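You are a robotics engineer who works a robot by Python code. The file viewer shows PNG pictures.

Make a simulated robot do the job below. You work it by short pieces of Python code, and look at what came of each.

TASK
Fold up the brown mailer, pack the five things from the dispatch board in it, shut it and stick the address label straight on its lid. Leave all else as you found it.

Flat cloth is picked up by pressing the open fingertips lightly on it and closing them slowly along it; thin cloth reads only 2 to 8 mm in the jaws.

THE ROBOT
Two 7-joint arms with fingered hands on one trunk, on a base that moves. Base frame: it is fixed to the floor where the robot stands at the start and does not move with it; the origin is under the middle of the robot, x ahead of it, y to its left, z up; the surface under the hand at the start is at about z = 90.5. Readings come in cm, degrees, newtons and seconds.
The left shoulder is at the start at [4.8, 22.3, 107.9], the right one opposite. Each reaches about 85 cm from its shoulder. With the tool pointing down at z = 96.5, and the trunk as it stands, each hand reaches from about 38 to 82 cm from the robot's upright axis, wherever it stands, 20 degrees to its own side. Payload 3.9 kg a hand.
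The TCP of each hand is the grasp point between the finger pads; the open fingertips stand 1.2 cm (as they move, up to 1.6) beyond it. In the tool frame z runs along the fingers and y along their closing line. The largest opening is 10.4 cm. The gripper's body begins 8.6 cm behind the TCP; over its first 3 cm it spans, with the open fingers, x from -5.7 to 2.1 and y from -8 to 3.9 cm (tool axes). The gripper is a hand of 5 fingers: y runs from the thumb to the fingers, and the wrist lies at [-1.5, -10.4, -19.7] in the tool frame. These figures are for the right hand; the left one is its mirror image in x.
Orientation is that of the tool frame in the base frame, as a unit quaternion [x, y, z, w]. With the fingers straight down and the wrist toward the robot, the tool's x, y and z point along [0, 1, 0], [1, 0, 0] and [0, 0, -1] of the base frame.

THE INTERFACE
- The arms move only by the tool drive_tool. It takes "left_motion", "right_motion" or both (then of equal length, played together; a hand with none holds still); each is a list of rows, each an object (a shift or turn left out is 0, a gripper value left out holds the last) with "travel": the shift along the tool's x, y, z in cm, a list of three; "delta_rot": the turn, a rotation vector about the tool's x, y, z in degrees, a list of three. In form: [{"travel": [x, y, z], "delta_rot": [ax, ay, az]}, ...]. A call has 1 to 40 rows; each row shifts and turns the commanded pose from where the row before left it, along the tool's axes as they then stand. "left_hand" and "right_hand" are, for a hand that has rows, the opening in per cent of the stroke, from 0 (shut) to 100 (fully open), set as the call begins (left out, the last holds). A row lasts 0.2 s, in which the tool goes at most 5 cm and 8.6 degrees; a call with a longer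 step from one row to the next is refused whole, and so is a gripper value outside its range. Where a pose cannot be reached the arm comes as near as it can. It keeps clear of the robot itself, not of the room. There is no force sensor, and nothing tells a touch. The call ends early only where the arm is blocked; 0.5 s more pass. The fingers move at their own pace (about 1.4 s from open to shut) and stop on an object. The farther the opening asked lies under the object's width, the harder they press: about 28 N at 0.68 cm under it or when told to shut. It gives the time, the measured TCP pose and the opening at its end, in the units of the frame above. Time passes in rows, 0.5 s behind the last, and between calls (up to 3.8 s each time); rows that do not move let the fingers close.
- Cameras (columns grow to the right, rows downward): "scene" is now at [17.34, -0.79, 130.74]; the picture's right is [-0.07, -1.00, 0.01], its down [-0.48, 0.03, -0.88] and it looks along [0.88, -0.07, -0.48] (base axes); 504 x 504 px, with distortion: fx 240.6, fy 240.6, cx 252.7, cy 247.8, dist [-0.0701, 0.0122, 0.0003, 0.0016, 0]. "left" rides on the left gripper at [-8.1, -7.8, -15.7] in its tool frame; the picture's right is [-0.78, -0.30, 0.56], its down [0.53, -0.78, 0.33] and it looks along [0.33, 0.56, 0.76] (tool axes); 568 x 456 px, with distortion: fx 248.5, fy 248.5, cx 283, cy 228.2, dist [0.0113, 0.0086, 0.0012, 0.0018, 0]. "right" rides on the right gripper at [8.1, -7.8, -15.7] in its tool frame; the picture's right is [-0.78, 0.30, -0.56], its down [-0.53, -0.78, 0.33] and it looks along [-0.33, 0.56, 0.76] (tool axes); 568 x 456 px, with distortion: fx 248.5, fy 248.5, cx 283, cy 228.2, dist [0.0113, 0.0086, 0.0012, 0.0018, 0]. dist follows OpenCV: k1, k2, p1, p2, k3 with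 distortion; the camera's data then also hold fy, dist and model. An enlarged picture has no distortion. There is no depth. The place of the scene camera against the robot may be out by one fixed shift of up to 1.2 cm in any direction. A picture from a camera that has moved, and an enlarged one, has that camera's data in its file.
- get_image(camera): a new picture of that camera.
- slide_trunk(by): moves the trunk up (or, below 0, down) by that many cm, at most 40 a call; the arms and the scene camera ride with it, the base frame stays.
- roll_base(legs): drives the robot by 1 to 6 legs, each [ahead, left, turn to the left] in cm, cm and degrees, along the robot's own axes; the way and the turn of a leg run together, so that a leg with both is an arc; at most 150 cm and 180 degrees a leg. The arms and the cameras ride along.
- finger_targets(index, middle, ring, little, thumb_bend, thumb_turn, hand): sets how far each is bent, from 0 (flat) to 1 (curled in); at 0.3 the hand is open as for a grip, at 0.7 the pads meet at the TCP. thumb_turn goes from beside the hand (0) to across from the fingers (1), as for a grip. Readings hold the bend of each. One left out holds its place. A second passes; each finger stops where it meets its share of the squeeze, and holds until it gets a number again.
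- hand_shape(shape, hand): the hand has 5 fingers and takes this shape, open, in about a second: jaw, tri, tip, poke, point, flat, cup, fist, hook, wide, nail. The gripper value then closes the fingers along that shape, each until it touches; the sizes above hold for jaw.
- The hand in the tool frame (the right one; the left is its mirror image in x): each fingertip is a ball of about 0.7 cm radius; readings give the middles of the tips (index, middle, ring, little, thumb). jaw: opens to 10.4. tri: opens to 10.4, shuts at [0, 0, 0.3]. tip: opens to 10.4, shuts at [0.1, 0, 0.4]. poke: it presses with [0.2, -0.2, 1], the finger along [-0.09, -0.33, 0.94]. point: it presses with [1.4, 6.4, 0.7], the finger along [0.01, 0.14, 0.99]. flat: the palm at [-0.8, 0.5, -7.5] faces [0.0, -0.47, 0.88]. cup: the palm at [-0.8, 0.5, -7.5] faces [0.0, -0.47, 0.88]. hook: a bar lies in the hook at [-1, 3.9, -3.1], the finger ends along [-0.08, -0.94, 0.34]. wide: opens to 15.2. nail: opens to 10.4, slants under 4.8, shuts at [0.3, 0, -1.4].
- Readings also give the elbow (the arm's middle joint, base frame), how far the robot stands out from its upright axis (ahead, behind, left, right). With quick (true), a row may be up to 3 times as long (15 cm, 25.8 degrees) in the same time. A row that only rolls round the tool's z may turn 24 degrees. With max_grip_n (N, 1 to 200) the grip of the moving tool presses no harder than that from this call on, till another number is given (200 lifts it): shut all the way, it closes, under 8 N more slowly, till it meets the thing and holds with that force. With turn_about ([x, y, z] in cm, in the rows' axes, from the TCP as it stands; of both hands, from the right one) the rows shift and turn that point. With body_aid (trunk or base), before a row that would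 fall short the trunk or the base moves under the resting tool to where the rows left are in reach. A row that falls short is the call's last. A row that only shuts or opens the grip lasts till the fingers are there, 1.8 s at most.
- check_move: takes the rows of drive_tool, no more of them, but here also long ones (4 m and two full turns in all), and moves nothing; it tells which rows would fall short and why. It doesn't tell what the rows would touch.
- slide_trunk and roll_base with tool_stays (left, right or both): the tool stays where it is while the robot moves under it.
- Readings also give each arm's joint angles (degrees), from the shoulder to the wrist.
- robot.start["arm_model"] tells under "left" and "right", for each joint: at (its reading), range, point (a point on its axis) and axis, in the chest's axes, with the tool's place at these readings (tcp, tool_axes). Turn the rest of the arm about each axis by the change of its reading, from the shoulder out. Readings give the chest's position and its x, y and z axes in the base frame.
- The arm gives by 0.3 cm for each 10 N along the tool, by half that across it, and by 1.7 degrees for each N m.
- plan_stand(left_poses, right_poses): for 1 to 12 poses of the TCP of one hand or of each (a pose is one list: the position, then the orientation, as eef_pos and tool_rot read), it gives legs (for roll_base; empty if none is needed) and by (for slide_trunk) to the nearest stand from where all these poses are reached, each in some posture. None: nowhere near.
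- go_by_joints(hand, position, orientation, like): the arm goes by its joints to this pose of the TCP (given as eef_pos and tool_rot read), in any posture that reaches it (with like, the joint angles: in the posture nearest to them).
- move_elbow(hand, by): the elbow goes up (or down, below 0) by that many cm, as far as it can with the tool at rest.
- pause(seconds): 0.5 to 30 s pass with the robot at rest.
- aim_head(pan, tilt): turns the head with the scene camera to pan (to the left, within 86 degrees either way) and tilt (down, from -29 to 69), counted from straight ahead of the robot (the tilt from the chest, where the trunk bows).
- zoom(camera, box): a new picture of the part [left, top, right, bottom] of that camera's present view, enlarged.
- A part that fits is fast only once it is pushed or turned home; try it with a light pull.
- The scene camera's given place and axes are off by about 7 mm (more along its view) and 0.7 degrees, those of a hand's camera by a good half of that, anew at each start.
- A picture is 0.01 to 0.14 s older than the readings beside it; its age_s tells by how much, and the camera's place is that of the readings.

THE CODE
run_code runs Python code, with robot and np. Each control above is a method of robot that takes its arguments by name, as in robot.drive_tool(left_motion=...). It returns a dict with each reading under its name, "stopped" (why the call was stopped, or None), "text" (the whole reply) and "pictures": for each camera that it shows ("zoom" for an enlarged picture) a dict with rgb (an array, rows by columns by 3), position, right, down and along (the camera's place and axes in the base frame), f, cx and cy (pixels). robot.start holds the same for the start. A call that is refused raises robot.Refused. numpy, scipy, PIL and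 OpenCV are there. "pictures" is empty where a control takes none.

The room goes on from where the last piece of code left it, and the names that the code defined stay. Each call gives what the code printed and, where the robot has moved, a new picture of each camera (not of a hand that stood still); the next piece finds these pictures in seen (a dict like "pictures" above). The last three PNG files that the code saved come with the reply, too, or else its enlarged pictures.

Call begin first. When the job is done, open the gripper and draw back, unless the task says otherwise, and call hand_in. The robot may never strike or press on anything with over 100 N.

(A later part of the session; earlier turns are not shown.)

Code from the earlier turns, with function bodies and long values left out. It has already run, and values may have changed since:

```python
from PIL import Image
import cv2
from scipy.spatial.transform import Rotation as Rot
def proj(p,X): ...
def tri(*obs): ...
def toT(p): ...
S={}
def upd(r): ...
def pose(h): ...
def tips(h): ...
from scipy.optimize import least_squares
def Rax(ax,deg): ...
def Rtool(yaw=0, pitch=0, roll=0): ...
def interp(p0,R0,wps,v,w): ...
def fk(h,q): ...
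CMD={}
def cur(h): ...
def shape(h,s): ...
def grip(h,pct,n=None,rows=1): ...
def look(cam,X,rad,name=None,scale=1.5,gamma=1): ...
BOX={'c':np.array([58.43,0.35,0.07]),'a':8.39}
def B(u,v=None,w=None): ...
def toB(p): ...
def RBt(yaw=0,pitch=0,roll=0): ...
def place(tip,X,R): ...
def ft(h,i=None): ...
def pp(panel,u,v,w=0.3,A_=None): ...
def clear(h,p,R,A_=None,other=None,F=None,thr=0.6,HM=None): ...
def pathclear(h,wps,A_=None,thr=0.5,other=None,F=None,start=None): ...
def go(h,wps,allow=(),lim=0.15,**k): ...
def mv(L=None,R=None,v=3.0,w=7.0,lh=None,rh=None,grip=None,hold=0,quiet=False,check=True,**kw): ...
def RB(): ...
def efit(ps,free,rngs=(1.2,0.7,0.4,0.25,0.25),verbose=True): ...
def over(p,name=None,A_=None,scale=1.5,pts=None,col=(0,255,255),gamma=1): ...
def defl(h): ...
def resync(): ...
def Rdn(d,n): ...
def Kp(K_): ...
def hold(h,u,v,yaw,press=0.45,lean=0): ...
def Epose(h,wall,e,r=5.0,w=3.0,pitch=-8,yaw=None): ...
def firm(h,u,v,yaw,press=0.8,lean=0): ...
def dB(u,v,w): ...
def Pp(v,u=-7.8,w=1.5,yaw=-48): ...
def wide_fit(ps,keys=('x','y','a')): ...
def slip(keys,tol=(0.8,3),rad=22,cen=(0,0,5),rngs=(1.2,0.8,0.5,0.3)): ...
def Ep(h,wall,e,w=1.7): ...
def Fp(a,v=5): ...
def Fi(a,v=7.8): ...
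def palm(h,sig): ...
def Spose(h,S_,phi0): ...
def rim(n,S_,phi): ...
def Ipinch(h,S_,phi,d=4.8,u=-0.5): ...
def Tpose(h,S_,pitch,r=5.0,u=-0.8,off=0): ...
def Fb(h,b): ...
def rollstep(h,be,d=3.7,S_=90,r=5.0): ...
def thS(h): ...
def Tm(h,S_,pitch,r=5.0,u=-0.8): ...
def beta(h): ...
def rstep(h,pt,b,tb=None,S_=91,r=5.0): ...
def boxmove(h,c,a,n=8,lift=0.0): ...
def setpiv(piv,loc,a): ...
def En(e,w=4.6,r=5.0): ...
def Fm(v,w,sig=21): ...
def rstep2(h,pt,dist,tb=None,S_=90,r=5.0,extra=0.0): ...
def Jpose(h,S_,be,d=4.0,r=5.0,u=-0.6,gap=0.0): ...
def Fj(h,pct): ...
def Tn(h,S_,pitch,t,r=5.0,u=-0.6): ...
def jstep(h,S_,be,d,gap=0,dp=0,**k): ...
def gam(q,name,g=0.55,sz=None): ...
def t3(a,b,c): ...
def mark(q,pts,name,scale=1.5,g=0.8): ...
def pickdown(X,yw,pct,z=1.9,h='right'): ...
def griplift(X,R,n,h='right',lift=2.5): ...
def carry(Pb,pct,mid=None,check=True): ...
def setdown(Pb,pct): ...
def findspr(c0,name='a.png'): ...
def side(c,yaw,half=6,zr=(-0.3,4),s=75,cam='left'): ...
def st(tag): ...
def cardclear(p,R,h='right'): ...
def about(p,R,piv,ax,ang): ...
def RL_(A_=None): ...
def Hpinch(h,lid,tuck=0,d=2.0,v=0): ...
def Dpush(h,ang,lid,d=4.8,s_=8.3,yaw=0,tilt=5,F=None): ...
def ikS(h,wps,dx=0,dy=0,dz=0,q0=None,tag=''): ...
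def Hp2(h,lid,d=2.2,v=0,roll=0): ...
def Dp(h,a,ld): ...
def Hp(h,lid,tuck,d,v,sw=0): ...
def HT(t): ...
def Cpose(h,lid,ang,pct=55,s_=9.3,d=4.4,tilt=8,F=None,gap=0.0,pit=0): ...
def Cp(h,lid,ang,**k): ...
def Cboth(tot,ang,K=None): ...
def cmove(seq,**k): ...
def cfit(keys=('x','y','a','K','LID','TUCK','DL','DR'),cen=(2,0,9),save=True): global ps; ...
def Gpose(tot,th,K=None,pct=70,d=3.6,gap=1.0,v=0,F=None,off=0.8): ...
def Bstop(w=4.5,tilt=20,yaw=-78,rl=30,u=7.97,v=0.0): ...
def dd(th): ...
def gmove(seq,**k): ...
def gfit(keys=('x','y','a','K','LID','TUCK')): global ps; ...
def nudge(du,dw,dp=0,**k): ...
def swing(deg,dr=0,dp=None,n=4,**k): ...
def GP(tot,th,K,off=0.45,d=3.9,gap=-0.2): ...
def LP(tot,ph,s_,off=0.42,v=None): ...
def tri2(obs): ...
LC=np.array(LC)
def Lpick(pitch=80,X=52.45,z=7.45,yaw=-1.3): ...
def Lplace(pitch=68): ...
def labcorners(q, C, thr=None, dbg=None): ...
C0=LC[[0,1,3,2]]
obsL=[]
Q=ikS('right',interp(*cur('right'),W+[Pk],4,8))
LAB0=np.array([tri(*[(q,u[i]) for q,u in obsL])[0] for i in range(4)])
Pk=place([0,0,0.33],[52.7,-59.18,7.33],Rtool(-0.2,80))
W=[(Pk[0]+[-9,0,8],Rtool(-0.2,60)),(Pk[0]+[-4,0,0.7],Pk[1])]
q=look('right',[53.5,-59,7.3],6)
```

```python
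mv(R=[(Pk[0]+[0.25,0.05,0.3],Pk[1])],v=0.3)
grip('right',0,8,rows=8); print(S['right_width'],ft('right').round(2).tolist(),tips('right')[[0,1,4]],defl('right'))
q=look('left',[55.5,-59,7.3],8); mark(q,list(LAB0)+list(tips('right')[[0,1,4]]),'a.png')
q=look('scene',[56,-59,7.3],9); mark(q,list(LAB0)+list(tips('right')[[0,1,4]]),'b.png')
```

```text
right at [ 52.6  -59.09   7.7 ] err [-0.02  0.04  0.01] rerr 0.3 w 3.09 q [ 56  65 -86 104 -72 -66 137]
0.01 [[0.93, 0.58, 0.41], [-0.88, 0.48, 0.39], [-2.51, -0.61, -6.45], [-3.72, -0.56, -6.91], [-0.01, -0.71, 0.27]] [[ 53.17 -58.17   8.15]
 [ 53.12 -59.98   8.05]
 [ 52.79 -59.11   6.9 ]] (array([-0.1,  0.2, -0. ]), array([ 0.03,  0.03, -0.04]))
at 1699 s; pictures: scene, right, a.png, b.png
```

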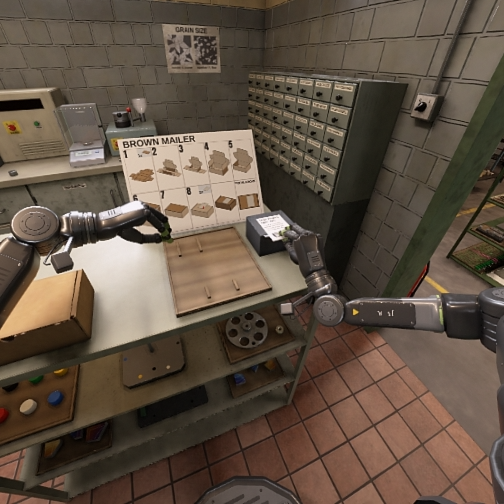

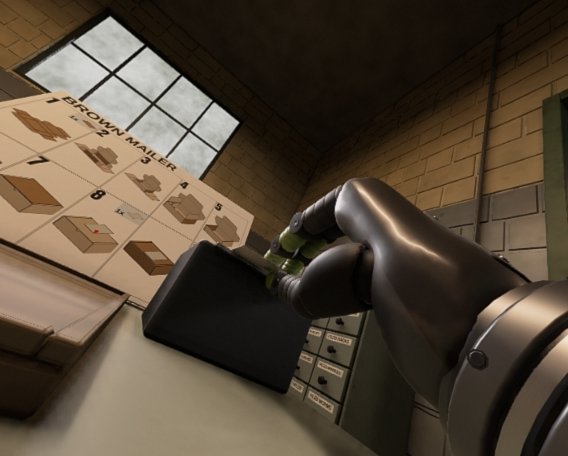

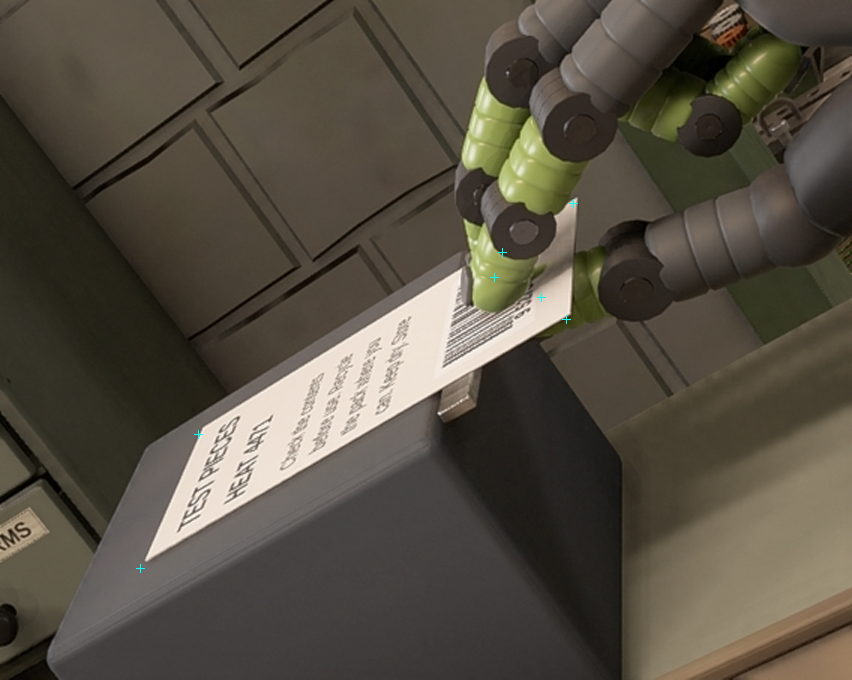

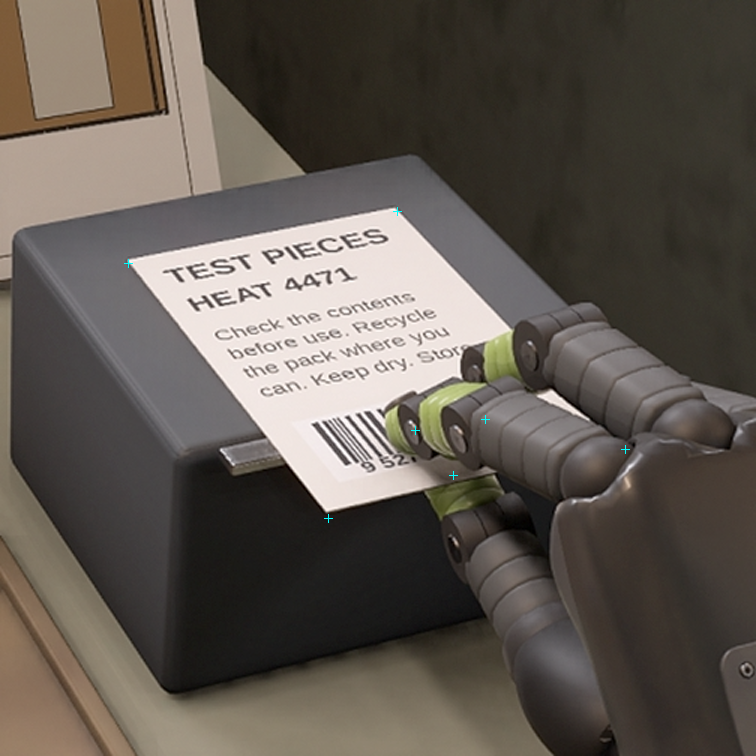

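```python
p,R=cur('right'); mv(R=[(p+[-1.0,0,0.15],R),(p+[-2.2,0,0.5],R)],v=0.25)
print(S['right_width'],ft('right')[[0,1,4]].round(2).tolist(),defl('right'))
q=look('left',[55.5,-59,7.3],8); mark(q,list(LAB0)+list(tips('right')[[0,1,4]]),'a.png')
q=look('scene',[56,-59,7.3],9); mark(q,list(LAB0)+list(tips('right')[[0,1,4]]),'b.png')
```

```text
right at [ 50.5  -59.23   8.1 ] err [ 0.08 -0.1  -0.09] rerr 0.3 w 0.01 q [ 54  68 -86 109 -72 -68 136]
0.01 [[0.82, 0.44, 0.39], [-0.84, 0.36, 0.41], [-0.01, -0.71, 0.27]] (array([-0.1,  0.2, -0. ]), array([ 0.08, -0.1 , -0.09]))
at 1702 s; pictures: scene, right, a.png, b.png
```

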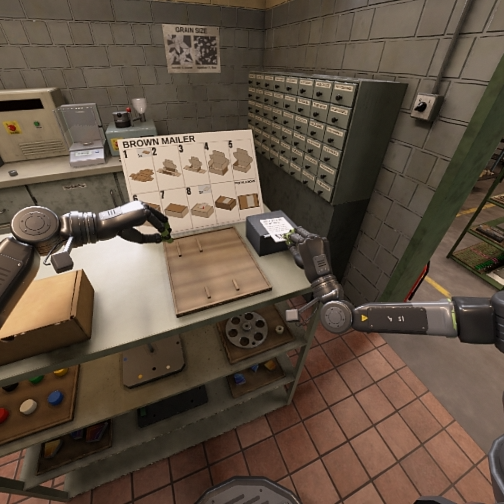

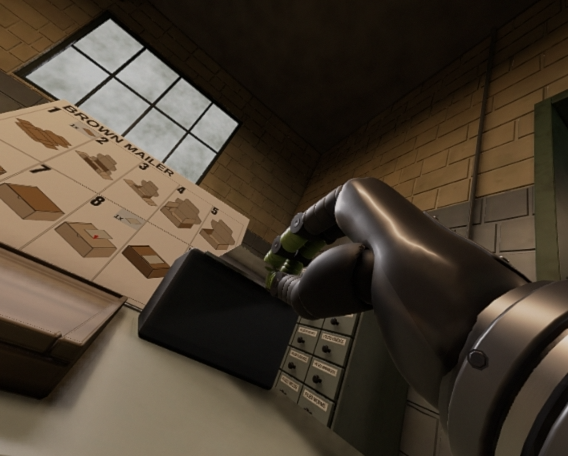

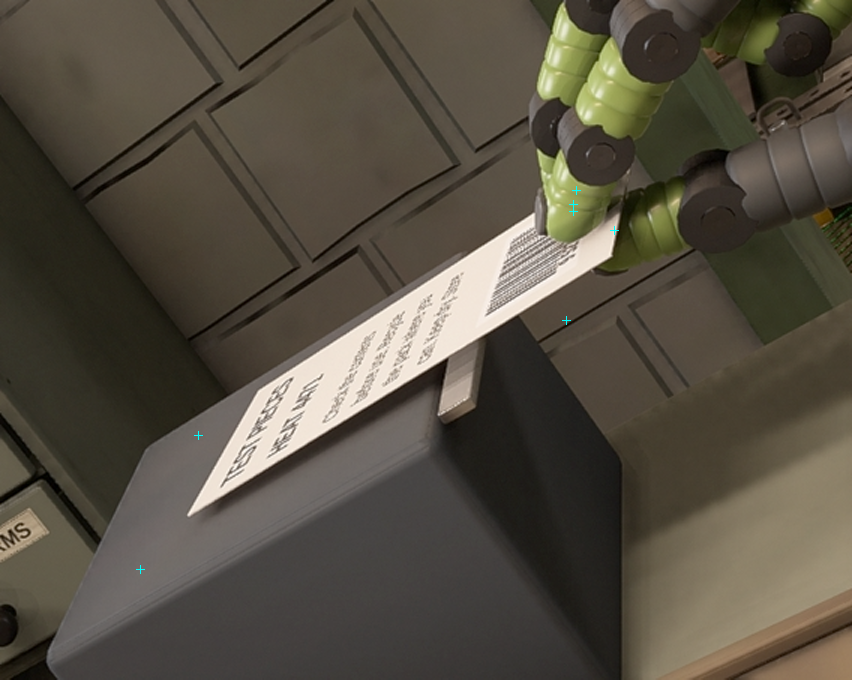

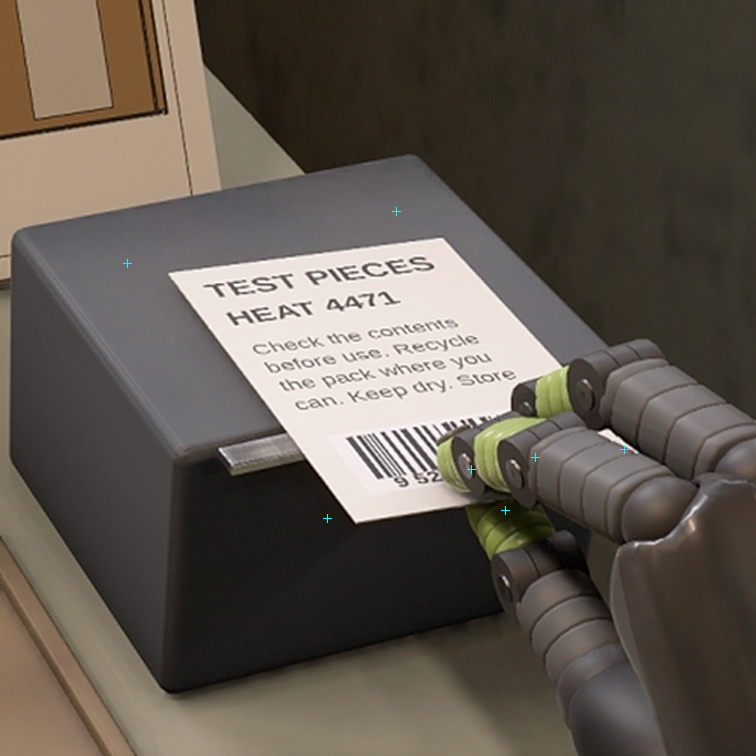

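```python
p,R=cur('right'); mv(R=[(p+[-1,0,2],R),(p+[-2,4,5],R)],v=0.8)
upd(robot.pause(seconds=1))
p1,R1=pose('right'); p0,R0=Pk[0]+[0.25,0.05,0.3],Pk[1]
LT=(LAB0+[0,0,0.2]-p0)@R0      # label corners in the tool frame (first guess)
Cg=p1+LT@R1.T
q1=look('left',Cg.mean(0),8); mark(q1,list(Cg),'a.png')
q2=look('scene',Cg.mean(0),9); mark(q2,list(Cg),'b.png')
q3=look('right',Cg.mean(0),9); mark(q3,list(Cg),'c.png',g=0.6)
print(ft('right')[[0,1,4]].round(2).tolist())
```

```text
right at [ 48.39 -55.3   13.16] err [-0.03 -0.18 -0.03] rerr 0.4 w 0.01 q [ 58  69 -85 121 -64 -69 123]
[[0.82, 0.44, 0.39], [-0.84, 0.36, 0.41], [-0.01, -0.71, 0.27]]
at 1705 s; pictures: scene, right, a.png, b.png, c.png
```

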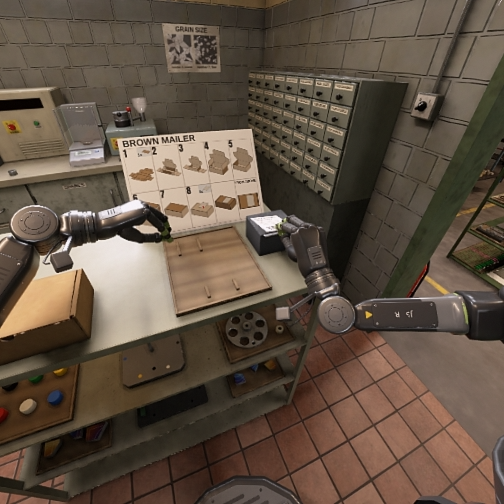

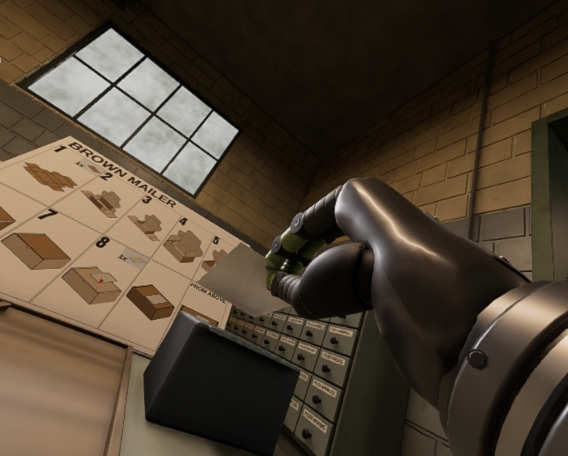

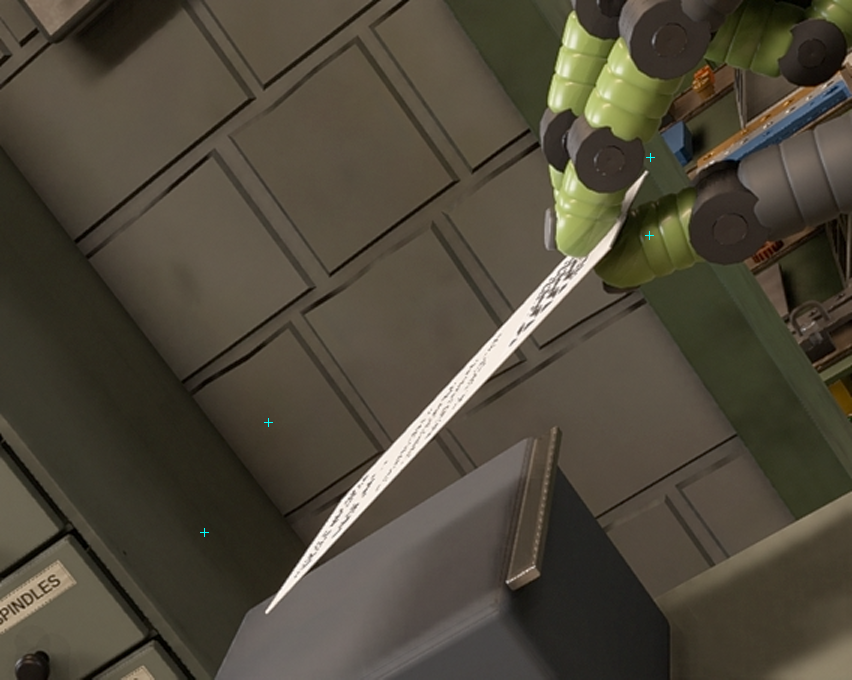

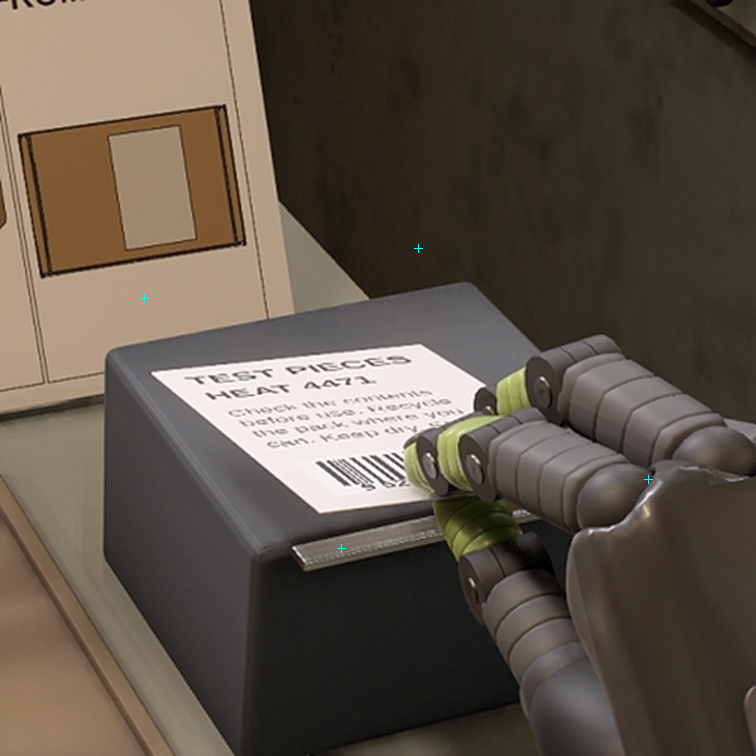

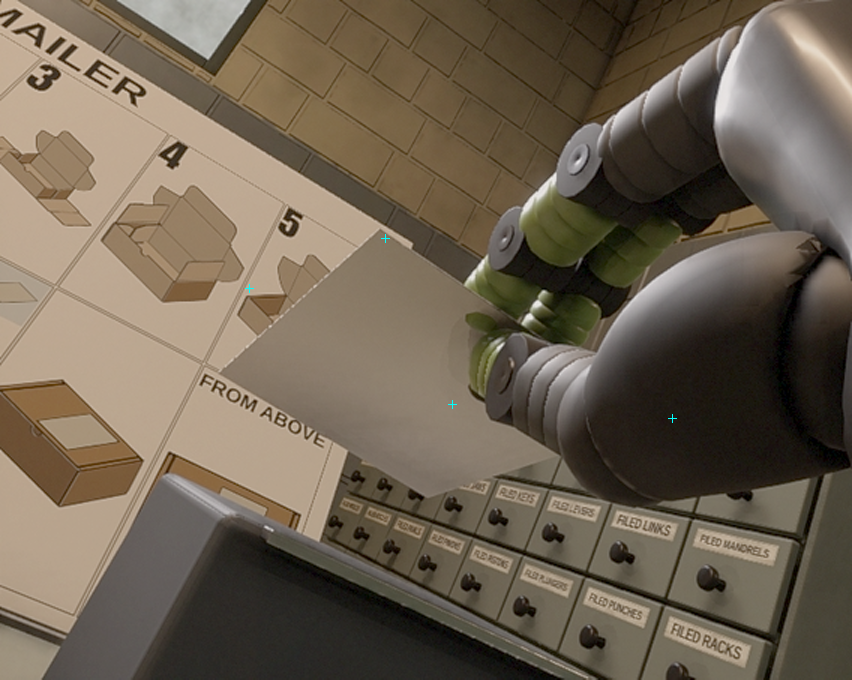

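```python
LL,LW=11.52,7.72
LM=np.array([[LL/2,LW/2,0],[LL/2,-LW/2,0],[-LL/2,-LW/2,0],[-LL/2,LW/2,0]])   # far-left, far-right, near-right, near-left
def labfit(obs,x0):
    def f(x):
        C=x[:3]+LM@Rot.from_rotvec(x[3:]).as_matrix().T
        return np.concatenate([(proj(q,C[i])-np.array(u))*np.linalg.norm(C[i]-q['position'])/q['f'] for q,i,u in obs])
    s=least_squares(f,x0); Rl=Rot.from_rotvec(s.x[3:]).as_matrix(); return s.x,Rl,np.abs(s.fun).max()
sc=lambda u:(np.array(u)+0.5)/1.5-0.5
obs=[(q1,0,sc((267,612))),(q1,2,sc((648,172))),(q2,0,sc((151,372))),(q2,1,sc((421,345))),(q2,3,sc((317,513))),(q3,3,sc((381,228))),(q3,0,sc((221,370))),(q3,1,sc((429,497)))]
x,Rl,e=labfit(obs,np.r_[Cg.mean(0),0,0.2,0]); C=x[:3]+LM@Rl.T; print(x[:3],Rot.from_matrix(Rl).as_euler('ZYX',degrees=True),e); print(C)
print('tips in label frame',(tips('right')[[0,1,4]]-x[:3])@Rl)
LTp=(x[:3]-p1)@R1; LTR=R1.T@Rl
upd(robot.pause(seconds=2))
q1b=look('left',Cg.mean(0),8); mark(q1b,list(C),'a.png'); q3b=look('right',Cg.mean(0),9); mark(q3b,list(C),'b.png',g=0.6)
```

```text
[ 53.58 -55.56  11.69] [-3.09 14.21  4.06] 0.1947869684764847
[[ 59.43 -52.02  10.54]
 [ 58.88 -59.7   10.01]
 [ 47.73 -59.1   12.84]
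 [ 48.27 -51.42  13.37]]
tips in label frame [[-5.07  0.85  0.53]
 [-4.96 -0.81  0.59]
 [-5.06 -0.08 -0.55]]
at 1707 s; pictures: scene, a.png, b.png
```

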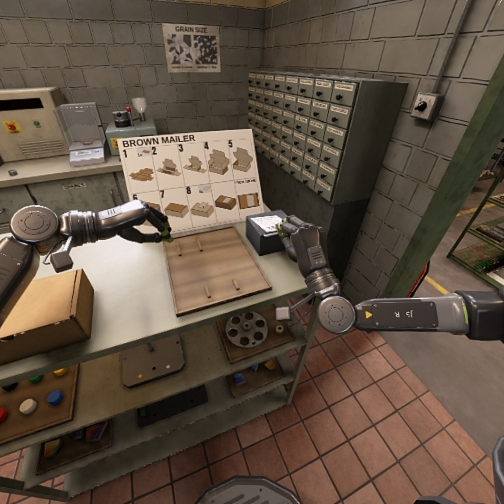

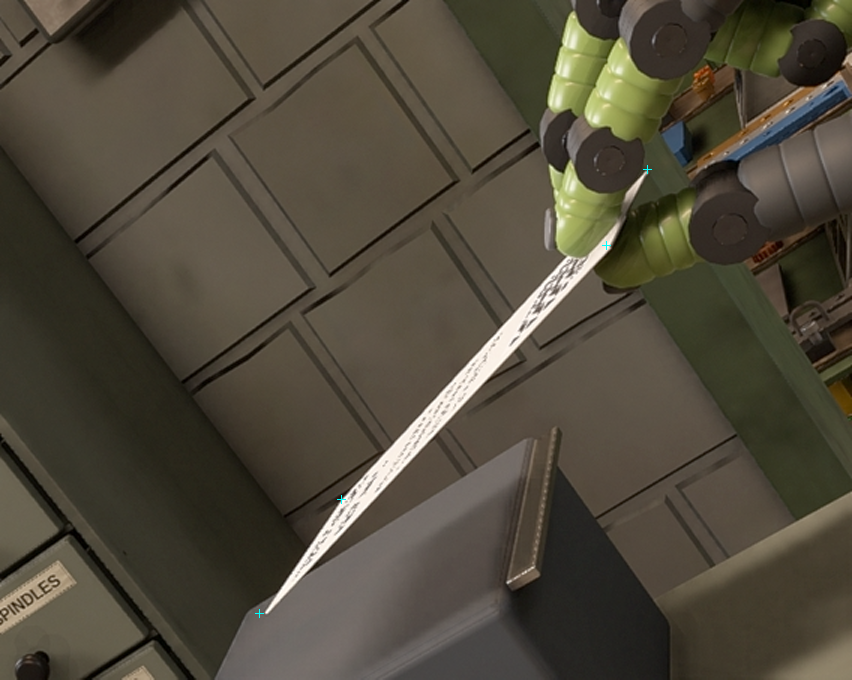

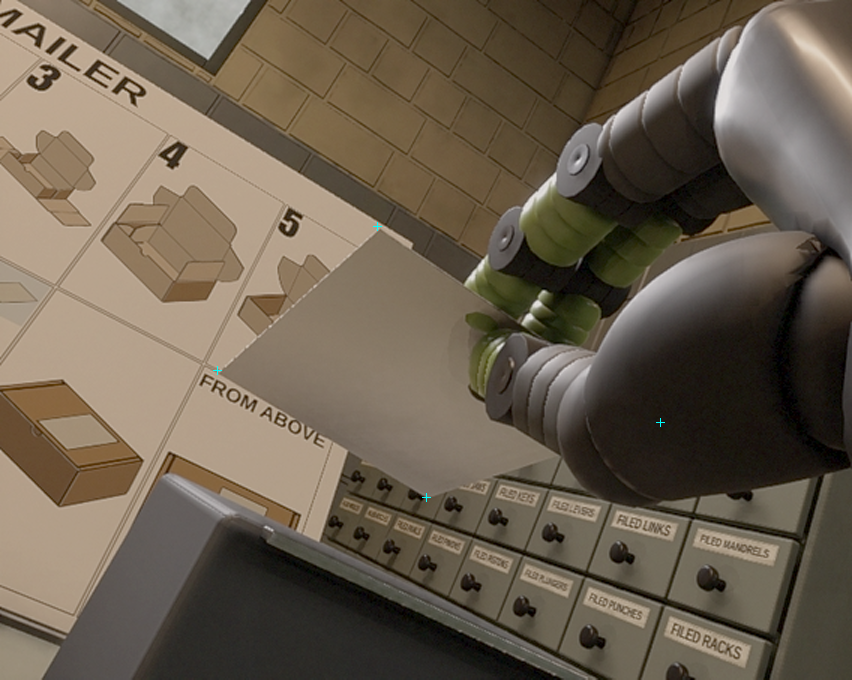

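```python
def LabPose(tilt=15,ufar=5.96,v=-1.2,h=0.0,yaw=0,wl=7.58):
    Rl=RB()@Rax([0,0,1],yaw)@Rax([0,1,0],tilt); c=B(ufar,v,wl+h)-Rl@[LL/2,0,0]
    R=Rl@LTR.T; return (c-R@LTp,R)
PP=LabPose(); print(toB(PP[0]),clear('right',*PP,other=False,thr=1.2))
POKE=np.array([-0.2,-0.2,1.0])
def Pin(u,v,w,yaw=-60,pitch=15): return place(POKE,B(u,v,w),RBt(yaw,pitch))
for dx,dy,dz in((0,10,0),(2,12,0),(2,15,0),(0,18,0),(2,12,5),(2,12,-5)):
    Wp=interp(*cur('right'),[(cur('right')[0]+[0,dy+10,5],cur('right')[1])],4,8)
    ikS('right',[(w[0]+[dx,dy,dz],w[1]) for w in Wp[:3]]+interp(np.array([46,-30,18.]),PP[1],[(PP[0]+[0,0,6],PP[1]),PP,(PP[0]+[-5,0,0],PP[1])],4,8),dx,dy,dz,tag=str((dx,dy,dz)))
    ikS('left',[Pin(5,-1.2,14),Pin(5,-1.2,7.8),Pin(-5,-4,7.8)],dx,dy,dz)
```

```text
[-4.77 -1.22 10.59] {'F:t4': 0.7, 'F:th': 0.6, 'LID:t4': 0.5, 'LID:th': 0.5, 'TUCK:t4': 0.6, 'TUCK:th': 0.6}
(0, 10, 0) right worst 0.0 q0 [ 59.  64. -85. 122. -62. -71. 117.] q1 [ 57.  -4. -96.  97. -62. -93.  82.]
 left worst 0.0 q0 [ 80.  41. -52.  79.  96. -68. -27.] q1 [ 67.  53. -53. 108.  88. -58. -11.]
(2, 12, 0) right worst 0.0 q0 [ 59.  64. -85. 123. -62. -71. 116.] q1 [ 56.  -1. -97. 103. -64. -95.  79.]
 left worst 0.0 q0 [ 79.  42. -52.  85.  93. -67. -21.] q1 [ 67.  52. -53. 113.  84. -58.  -4.]
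(2, 15, 0) right worst 0.0 q0 [ 59.  64. -85. 122. -62. -71. 116.] q1 [ 55.   4. -96. 109. -65. -94.  79.]
 left worst 0.0 q0 [ 79.  39. -53.  86.  91. -66. -17.] q1 [ 68.  47. -54. 113.  79. -59.   0.]
(0, 18, 0) right worst 0.0 q0 [ 59.  64. -85. 122. -62. -71. 116.] q1 [ 56.  10. -95. 111. -64. -92.  81.]
 left worst 0.0 q0 [ 81.  33. -55.  80.  89. -65. -17.] q1 [ 70.  41. -57. 108.  76. -59.   2.]
(2, 12, 5) right worst 0.0 q0 [ 59.  64. -85. 123. -62. -71. 116.] q1 [ 49.  -0. -98.  97. -71. -92.  85.]
 left worst 0.0 q0 [ 73.  43. -52.  87.  92. -63. -23.] q1 [ 60.  52. -53. 112.  80. -53.  -7.]
(2, 12, -5) right worst 0.0 q0 [ 59.  64. -85. 123. -62. -71. 116.] q1 [ 63.  -2. -96. 108. -57. -99.  75.]
 left worst 0.0 q0 [ 85.  41. -52.  82.  95. -72. -19.] q1 [ 74.  51. -52. 111.  88. -63.  -2.]
at 1707 s; pictures: none, as the robot has not moved
```

```python
mv(L=[(np.array([50,-18,22.]),Rtool(-70,25)),(np.array([48,3,24.]),Rtool(-60,15))],v=3.5)
p,R=cur('right'); mv(R=[(p+[-2,3,6],R)],v=1.5)
r=upd(robot.roll_base(legs=[[0,17,0]])); print(ft('right')[[0,1,4]].round(2).tolist())
upd(robot.aim_head(pan=12,tilt=38))
pl,Rl_=pose('left'); CMD.clear(); 
print(pose('right')[0],pose('left')[0])
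PP=LabPose(h=6)
mv(R=[PP],v=2.0,w=3)
shape('left','poke')
print(ft('right')[[0,1,4]].round(2).tolist(),ft('left').round(2).tolist())
```

```text
left at [47.9   3.3  23.98] err [-0.1   0.3  -0.02] rerr 0.2 w 0.0 q [ 85  57 -44  80 109 -85 -33]
right at [ 46.42 -52.12  19.28] err [-0.01  0.01  0.09] rerr 0.2 w 0.01 q [ 62  70 -80 131 -54 -69 111]
[[0.93, 0.42, 0.38], [-1.03, 0.33, 0.39], [-0.01, -0.71, 0.27]]
[ 46.71 -34.73  19.27] [48.21 20.6  24.03]
right at [45.29 -0.72 16.71] err [-0.23  0.15  0.05] rerr 0.3 w 0.01 q [ 63   9 -87 110 -55 -86  79]
[[0.85, 0.5, 0.37], [-1.03, 0.33, 0.39], [0.03, -0.69, 0.29]] [[-0.2, 0.45, 0.49], [0.89, -0.29, -4.59], [2.5, -0.75, -5.15], [3.93, -0.91, -5.55], [-1.05, 0.02, -3.9]]
at 1721 s; pictures: scene, right, left
```

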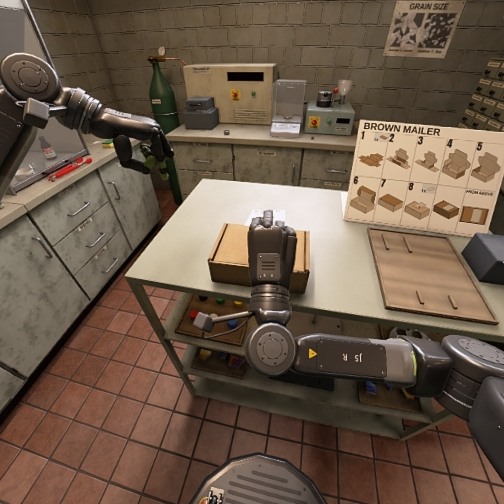

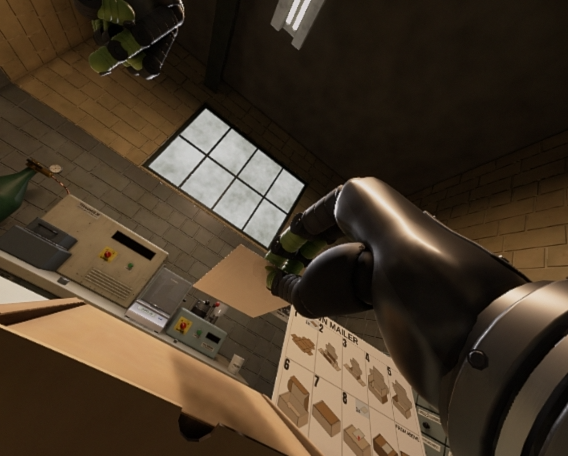

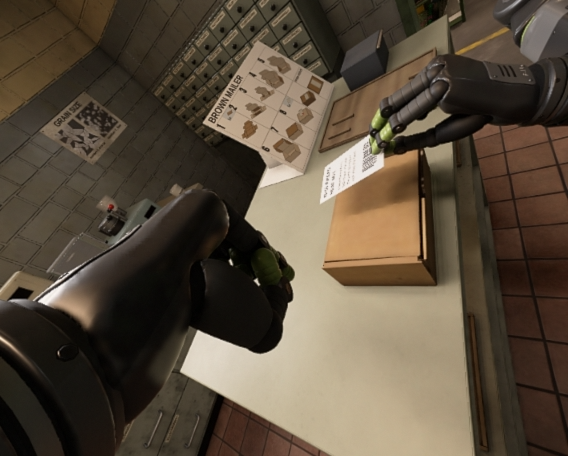

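```python
mv(R=[LabPose(h=1.5)],v=1.0)
mv(L=[Pin(7,5,17,yaw=-70,pitch=10)],v=3)
print(clear('left',*cur('left'),thr=1))
p1,R1=pose('right'); cL=p1+R1@LTp; Rl=R1@LTR; Cg=cL+LM@Rl.T; print(toB(Cg))
LIDC=np.array([pp('LID',14.25,9.7,0),pp('LID',14.25,-9.7,0),pp('LID',27.75,-9.7,0),pp('LID',27.75,9.7,0)])
q1=look('left',B(0,0,8),13); over(q1,'a.png',pts=list(Cg))
q3=look('right',B(0,0,8),10); over(q3,'b.png',pts=list(Cg),gamma=0.7)
q2=look('scene',B(0,0,8),14); over(q2,'c.png',pts=list(Cg))
```

```text
right at [45.46 -0.92 12.12] err [-0.06 -0.06 -0.04] rerr 0.5 w 0.01 q [ 60  10 -91 106 -60 -86  85]
left at [57.45  5.64 18.21] err [ 0.15 -0.12  0.12] rerr 0.2 w 0.0 q [ 89  31 -54  61  99 -81 -39]
{}
[[ 5.88  2.67  9.06]
 [ 5.93 -5.05  9.06]
 [-5.2  -5.12 12.03]
 [-5.25  2.6  12.03]]
at 1725 s; pictures: scene, right, left, a.png, b.png, c.png
```

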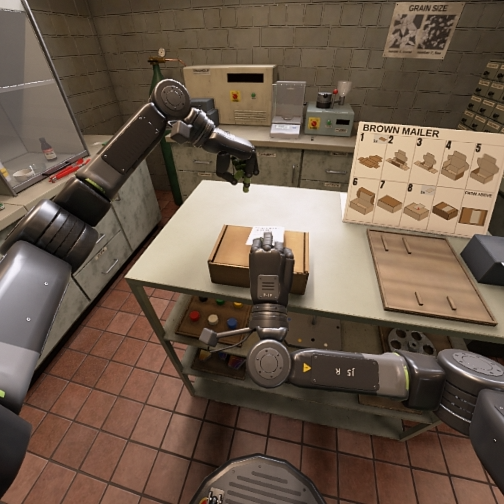

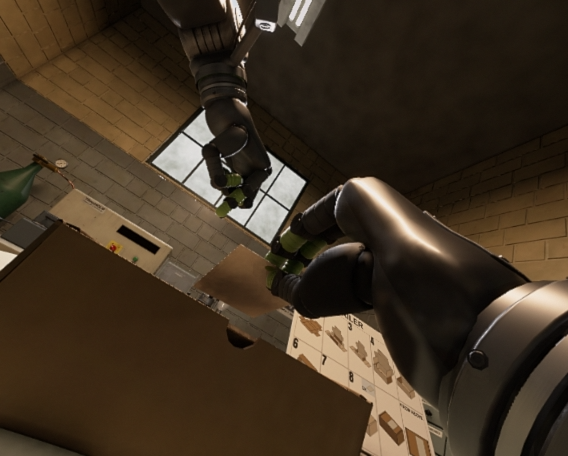

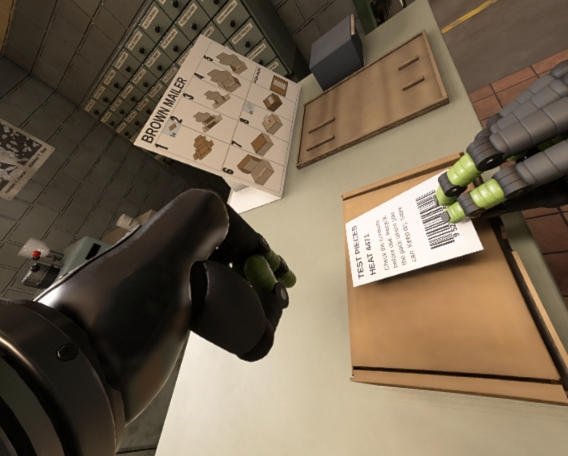

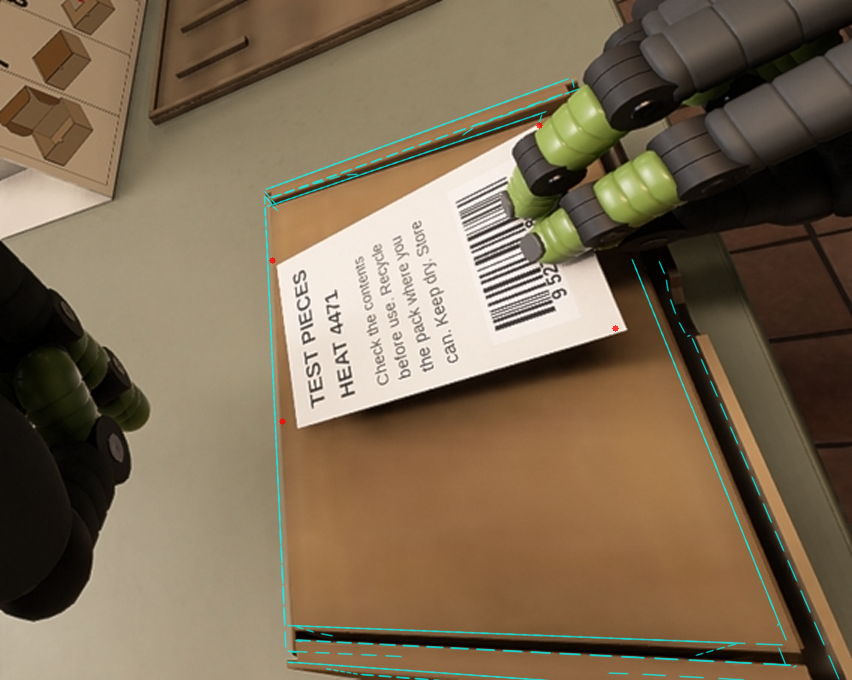

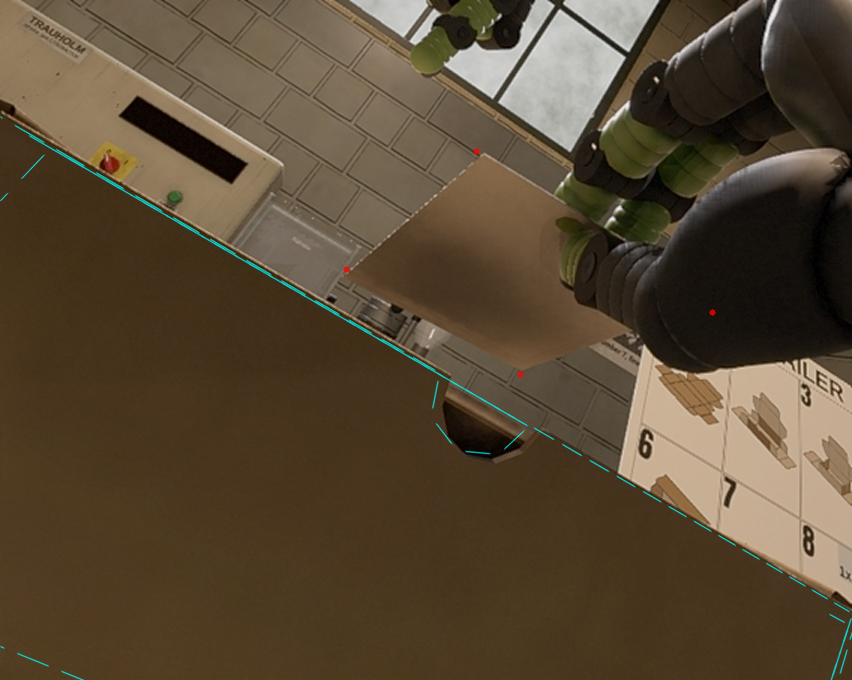

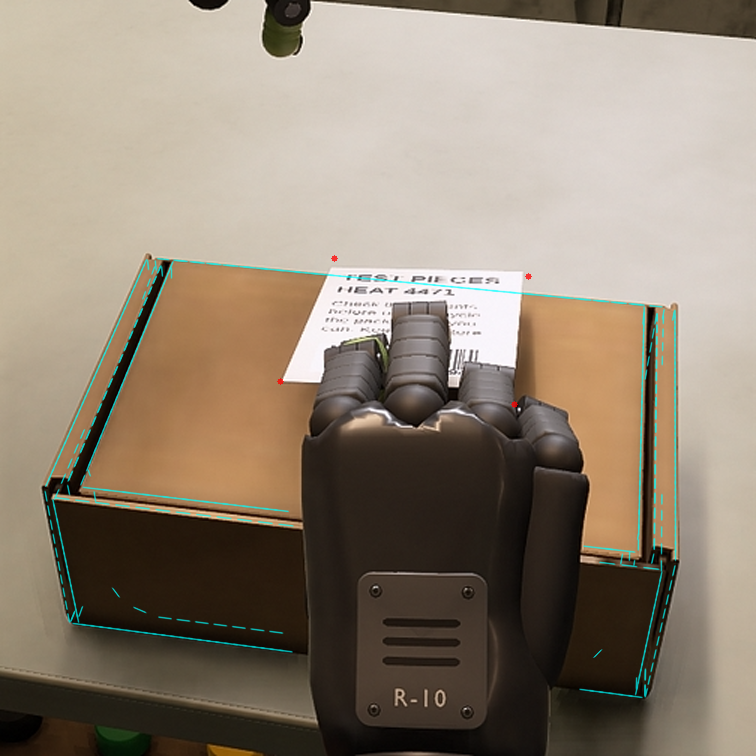

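```python
efit([q1,q2,q3],['x','y','a','LID','F'],rngs=(0.5,0.35,0.25,0.2))
uL=labcorners(q1,Cg); print((uL+.5)*1.5-.5)
obs=[(q1,0,sc((298,428))),(q1,1,sc((277,266))),(q1,3,sc((627,330))),(q3,3,sc((482,153))),(q3,0,sc((348,272))),(q3,1,sc((525,371))),(q2,0,sc((331,267))),(q2,1,sc((522,271))),(q2,3,sc((284,381)))]
x,Rl,e=labfit(obs,np.r_[cL,Rot.from_matrix(Rl).as_rotvec()]); C=x[:3]+LM@Rl.T; print(toB(x[:3]),Rot.from_matrix(RB().T@Rl).as_euler('ZYX',degrees=True),e); print(toB(C))
print('tips in label frame',(tips('right')[[0,1,4]]-x[:3])@Rl)
def orthoB(q,w,name,s=36,ur=(-9,9),vr=(-12,12),pts=()):
    us=np.arange(ur[1],ur[0],-1/s); vs=np.arange(vr[1],vr[0],-1/s); U,V=np.meshgrid(us,vs,indexing='ij')
    uv=np.nan_to_num(proj(q,B(np.stack([U,V,np.full_like(U,w)],-1))),nan=-1).astype(np.float32)
    im=cv2.remap(np.ascontiguousarray(q['rgb']),uv[...,0],uv[...,1],cv2.INTER_CUBIC)
    for u_ in range(ur[0]+1,ur[1]): r=int((ur[1]-u_)*s); cv2.line(im,(0,r),(14,r),(0,255,255),1); cv2.putText(im,str(u_),(16,r+4),0,0.4,(255,255,0),1)
    for v_ in range(vr[0]+1,vr[1]): c=int((vr[1]-v_)*s); cv2.line(im,(c,0),(c,12),(0,255,255),1); cv2.putText(im,str(v_),(c-6,24),0,0.4,(255,255,0),1)
    for u_,v_ in pts: cv2.drawMarker(im,(int((vr[1]-v_)*s),int((ur[1]-u_)*s)),(255,0,0),cv2.MARKER_CROSS,11,1)
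    Image.fromarray(im).save(name); return im
LP_=[(6.95,9.7),(6.95,-9.7),(-6.55,9.7),(-6.55,-9.7)]
orthoB(look('left',B(0,1,7.6),17),7.55,'a.png',pts=LP_); orthoB(q2,7.55,'b.png',pts=LP_); mark(q1,list(C),'c.png')
```

```text
fit {'x': 49.99, 'y': 0.48, 'a': 2.3, 'LID': 90.6, 'F': 89.7} med res 0.02 n {'LID': 0, 'F': 59}
[[291.54 430.46]
 [277.59 264.26]
 [541.44 121.37]
 [627.2  330.76]]
[ 0.38 -1.16 10.64] [ 0.59 16.2  -2.55] 0.27433522666454674
[[ 5.83  2.75  8.87]
 [ 6.   -4.96  9.2 ]
 [-5.06 -5.07 12.41]
 [-5.24  2.64 12.08]]
tips in label frame [[-4.86  0.87  0.48]
 [-4.76 -1.01  0.38]
 [-4.8   0.01 -0.68]]
at 1725 s; pictures: a.png, b.png, c.png
```

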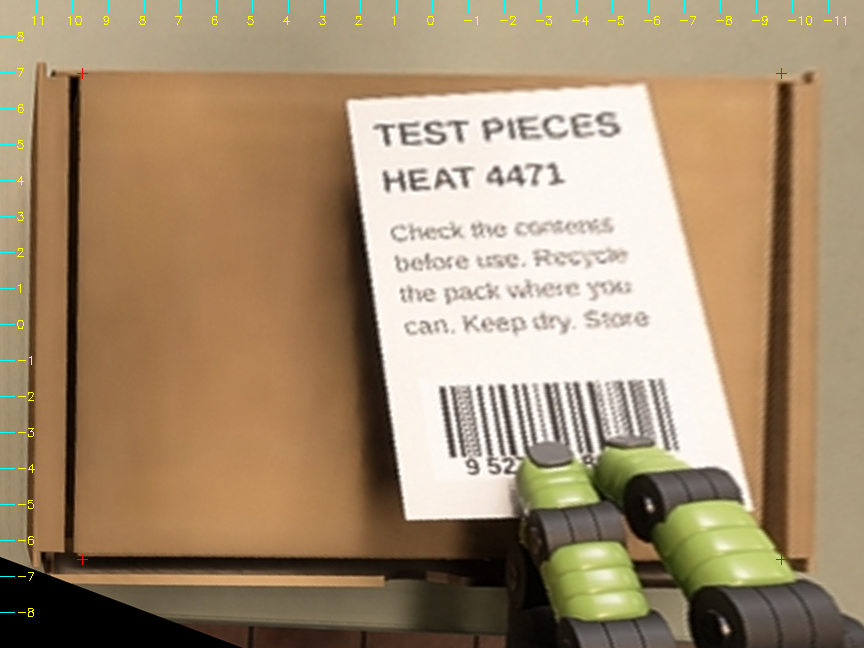

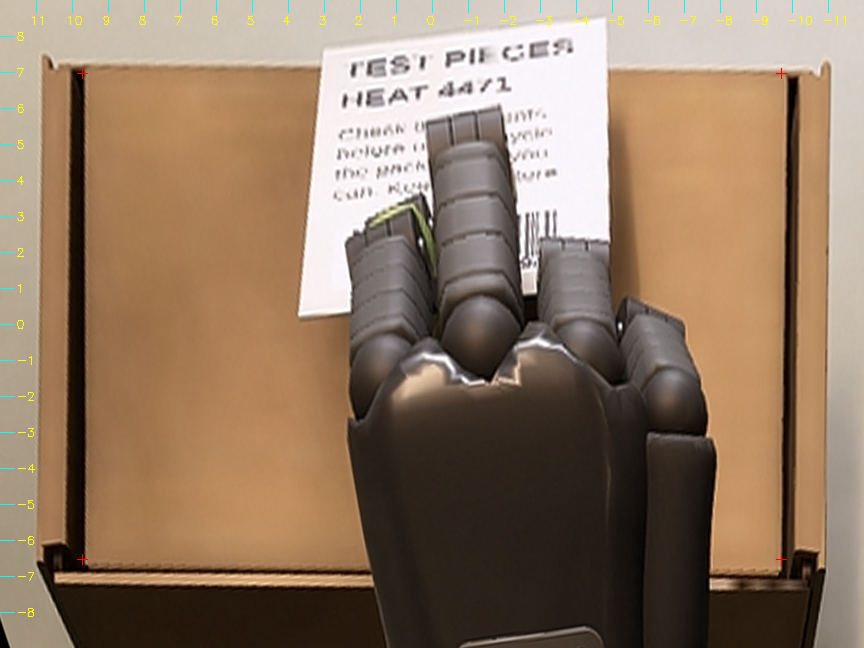

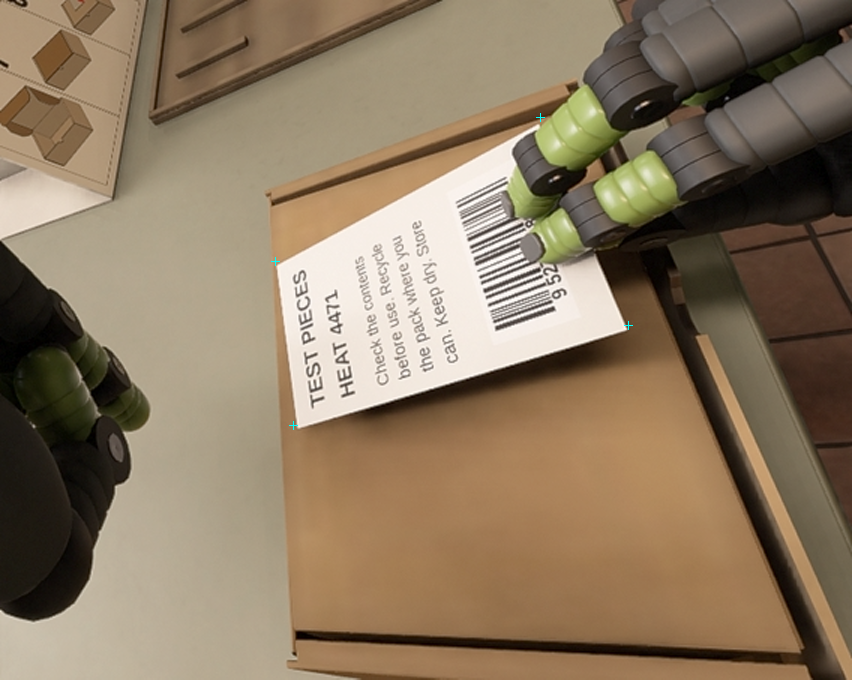

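```python
BOX['a']=1.85
p1,R1=pose('right'); pc,Rc=cur('right'); LTp=(x[:3]-pc)@Rc; LTR=Rc.T@Rl
PP=LabPose(tilt=15,ufar=5.9,h=0.25); print(toB(PP[0]),clear('right',*PP,thr=1.0))
mv(R=[PP],v=0.4,w=2)
q1=look('left',B(0,1,7.6),16); orthoB(q1,7.6,'a.png',pts=LP_+[(5.96,2.66),(5.96,-5.06)])
q2=look('scene',B(0,0,8),14); orthoB(q2,7.6,'b.png',pts=LP_+[(5.96,2.66),(5.96,-5.06)])
q3=look('right',B(-4,-1,9),8,'c.png',gamma=0.7)
```

```text
[-4.59 -1.15 10.67] {'F:t4': 0.8, 'F:th': 0.7, 'LID:t4': 0.6, 'LID:th': 0.6, 'TUCK:t4': 0.7, 'TUCK:th': 0.7}
right at [45.27 -0.59 10.9 ] err [-0.16  0.23  0.16] rerr 0.5 w 0.01 q [ 57   8 -92 102 -64 -88  88]
at 1726 s; pictures: scene, right, a.png, b.png, c.png
```

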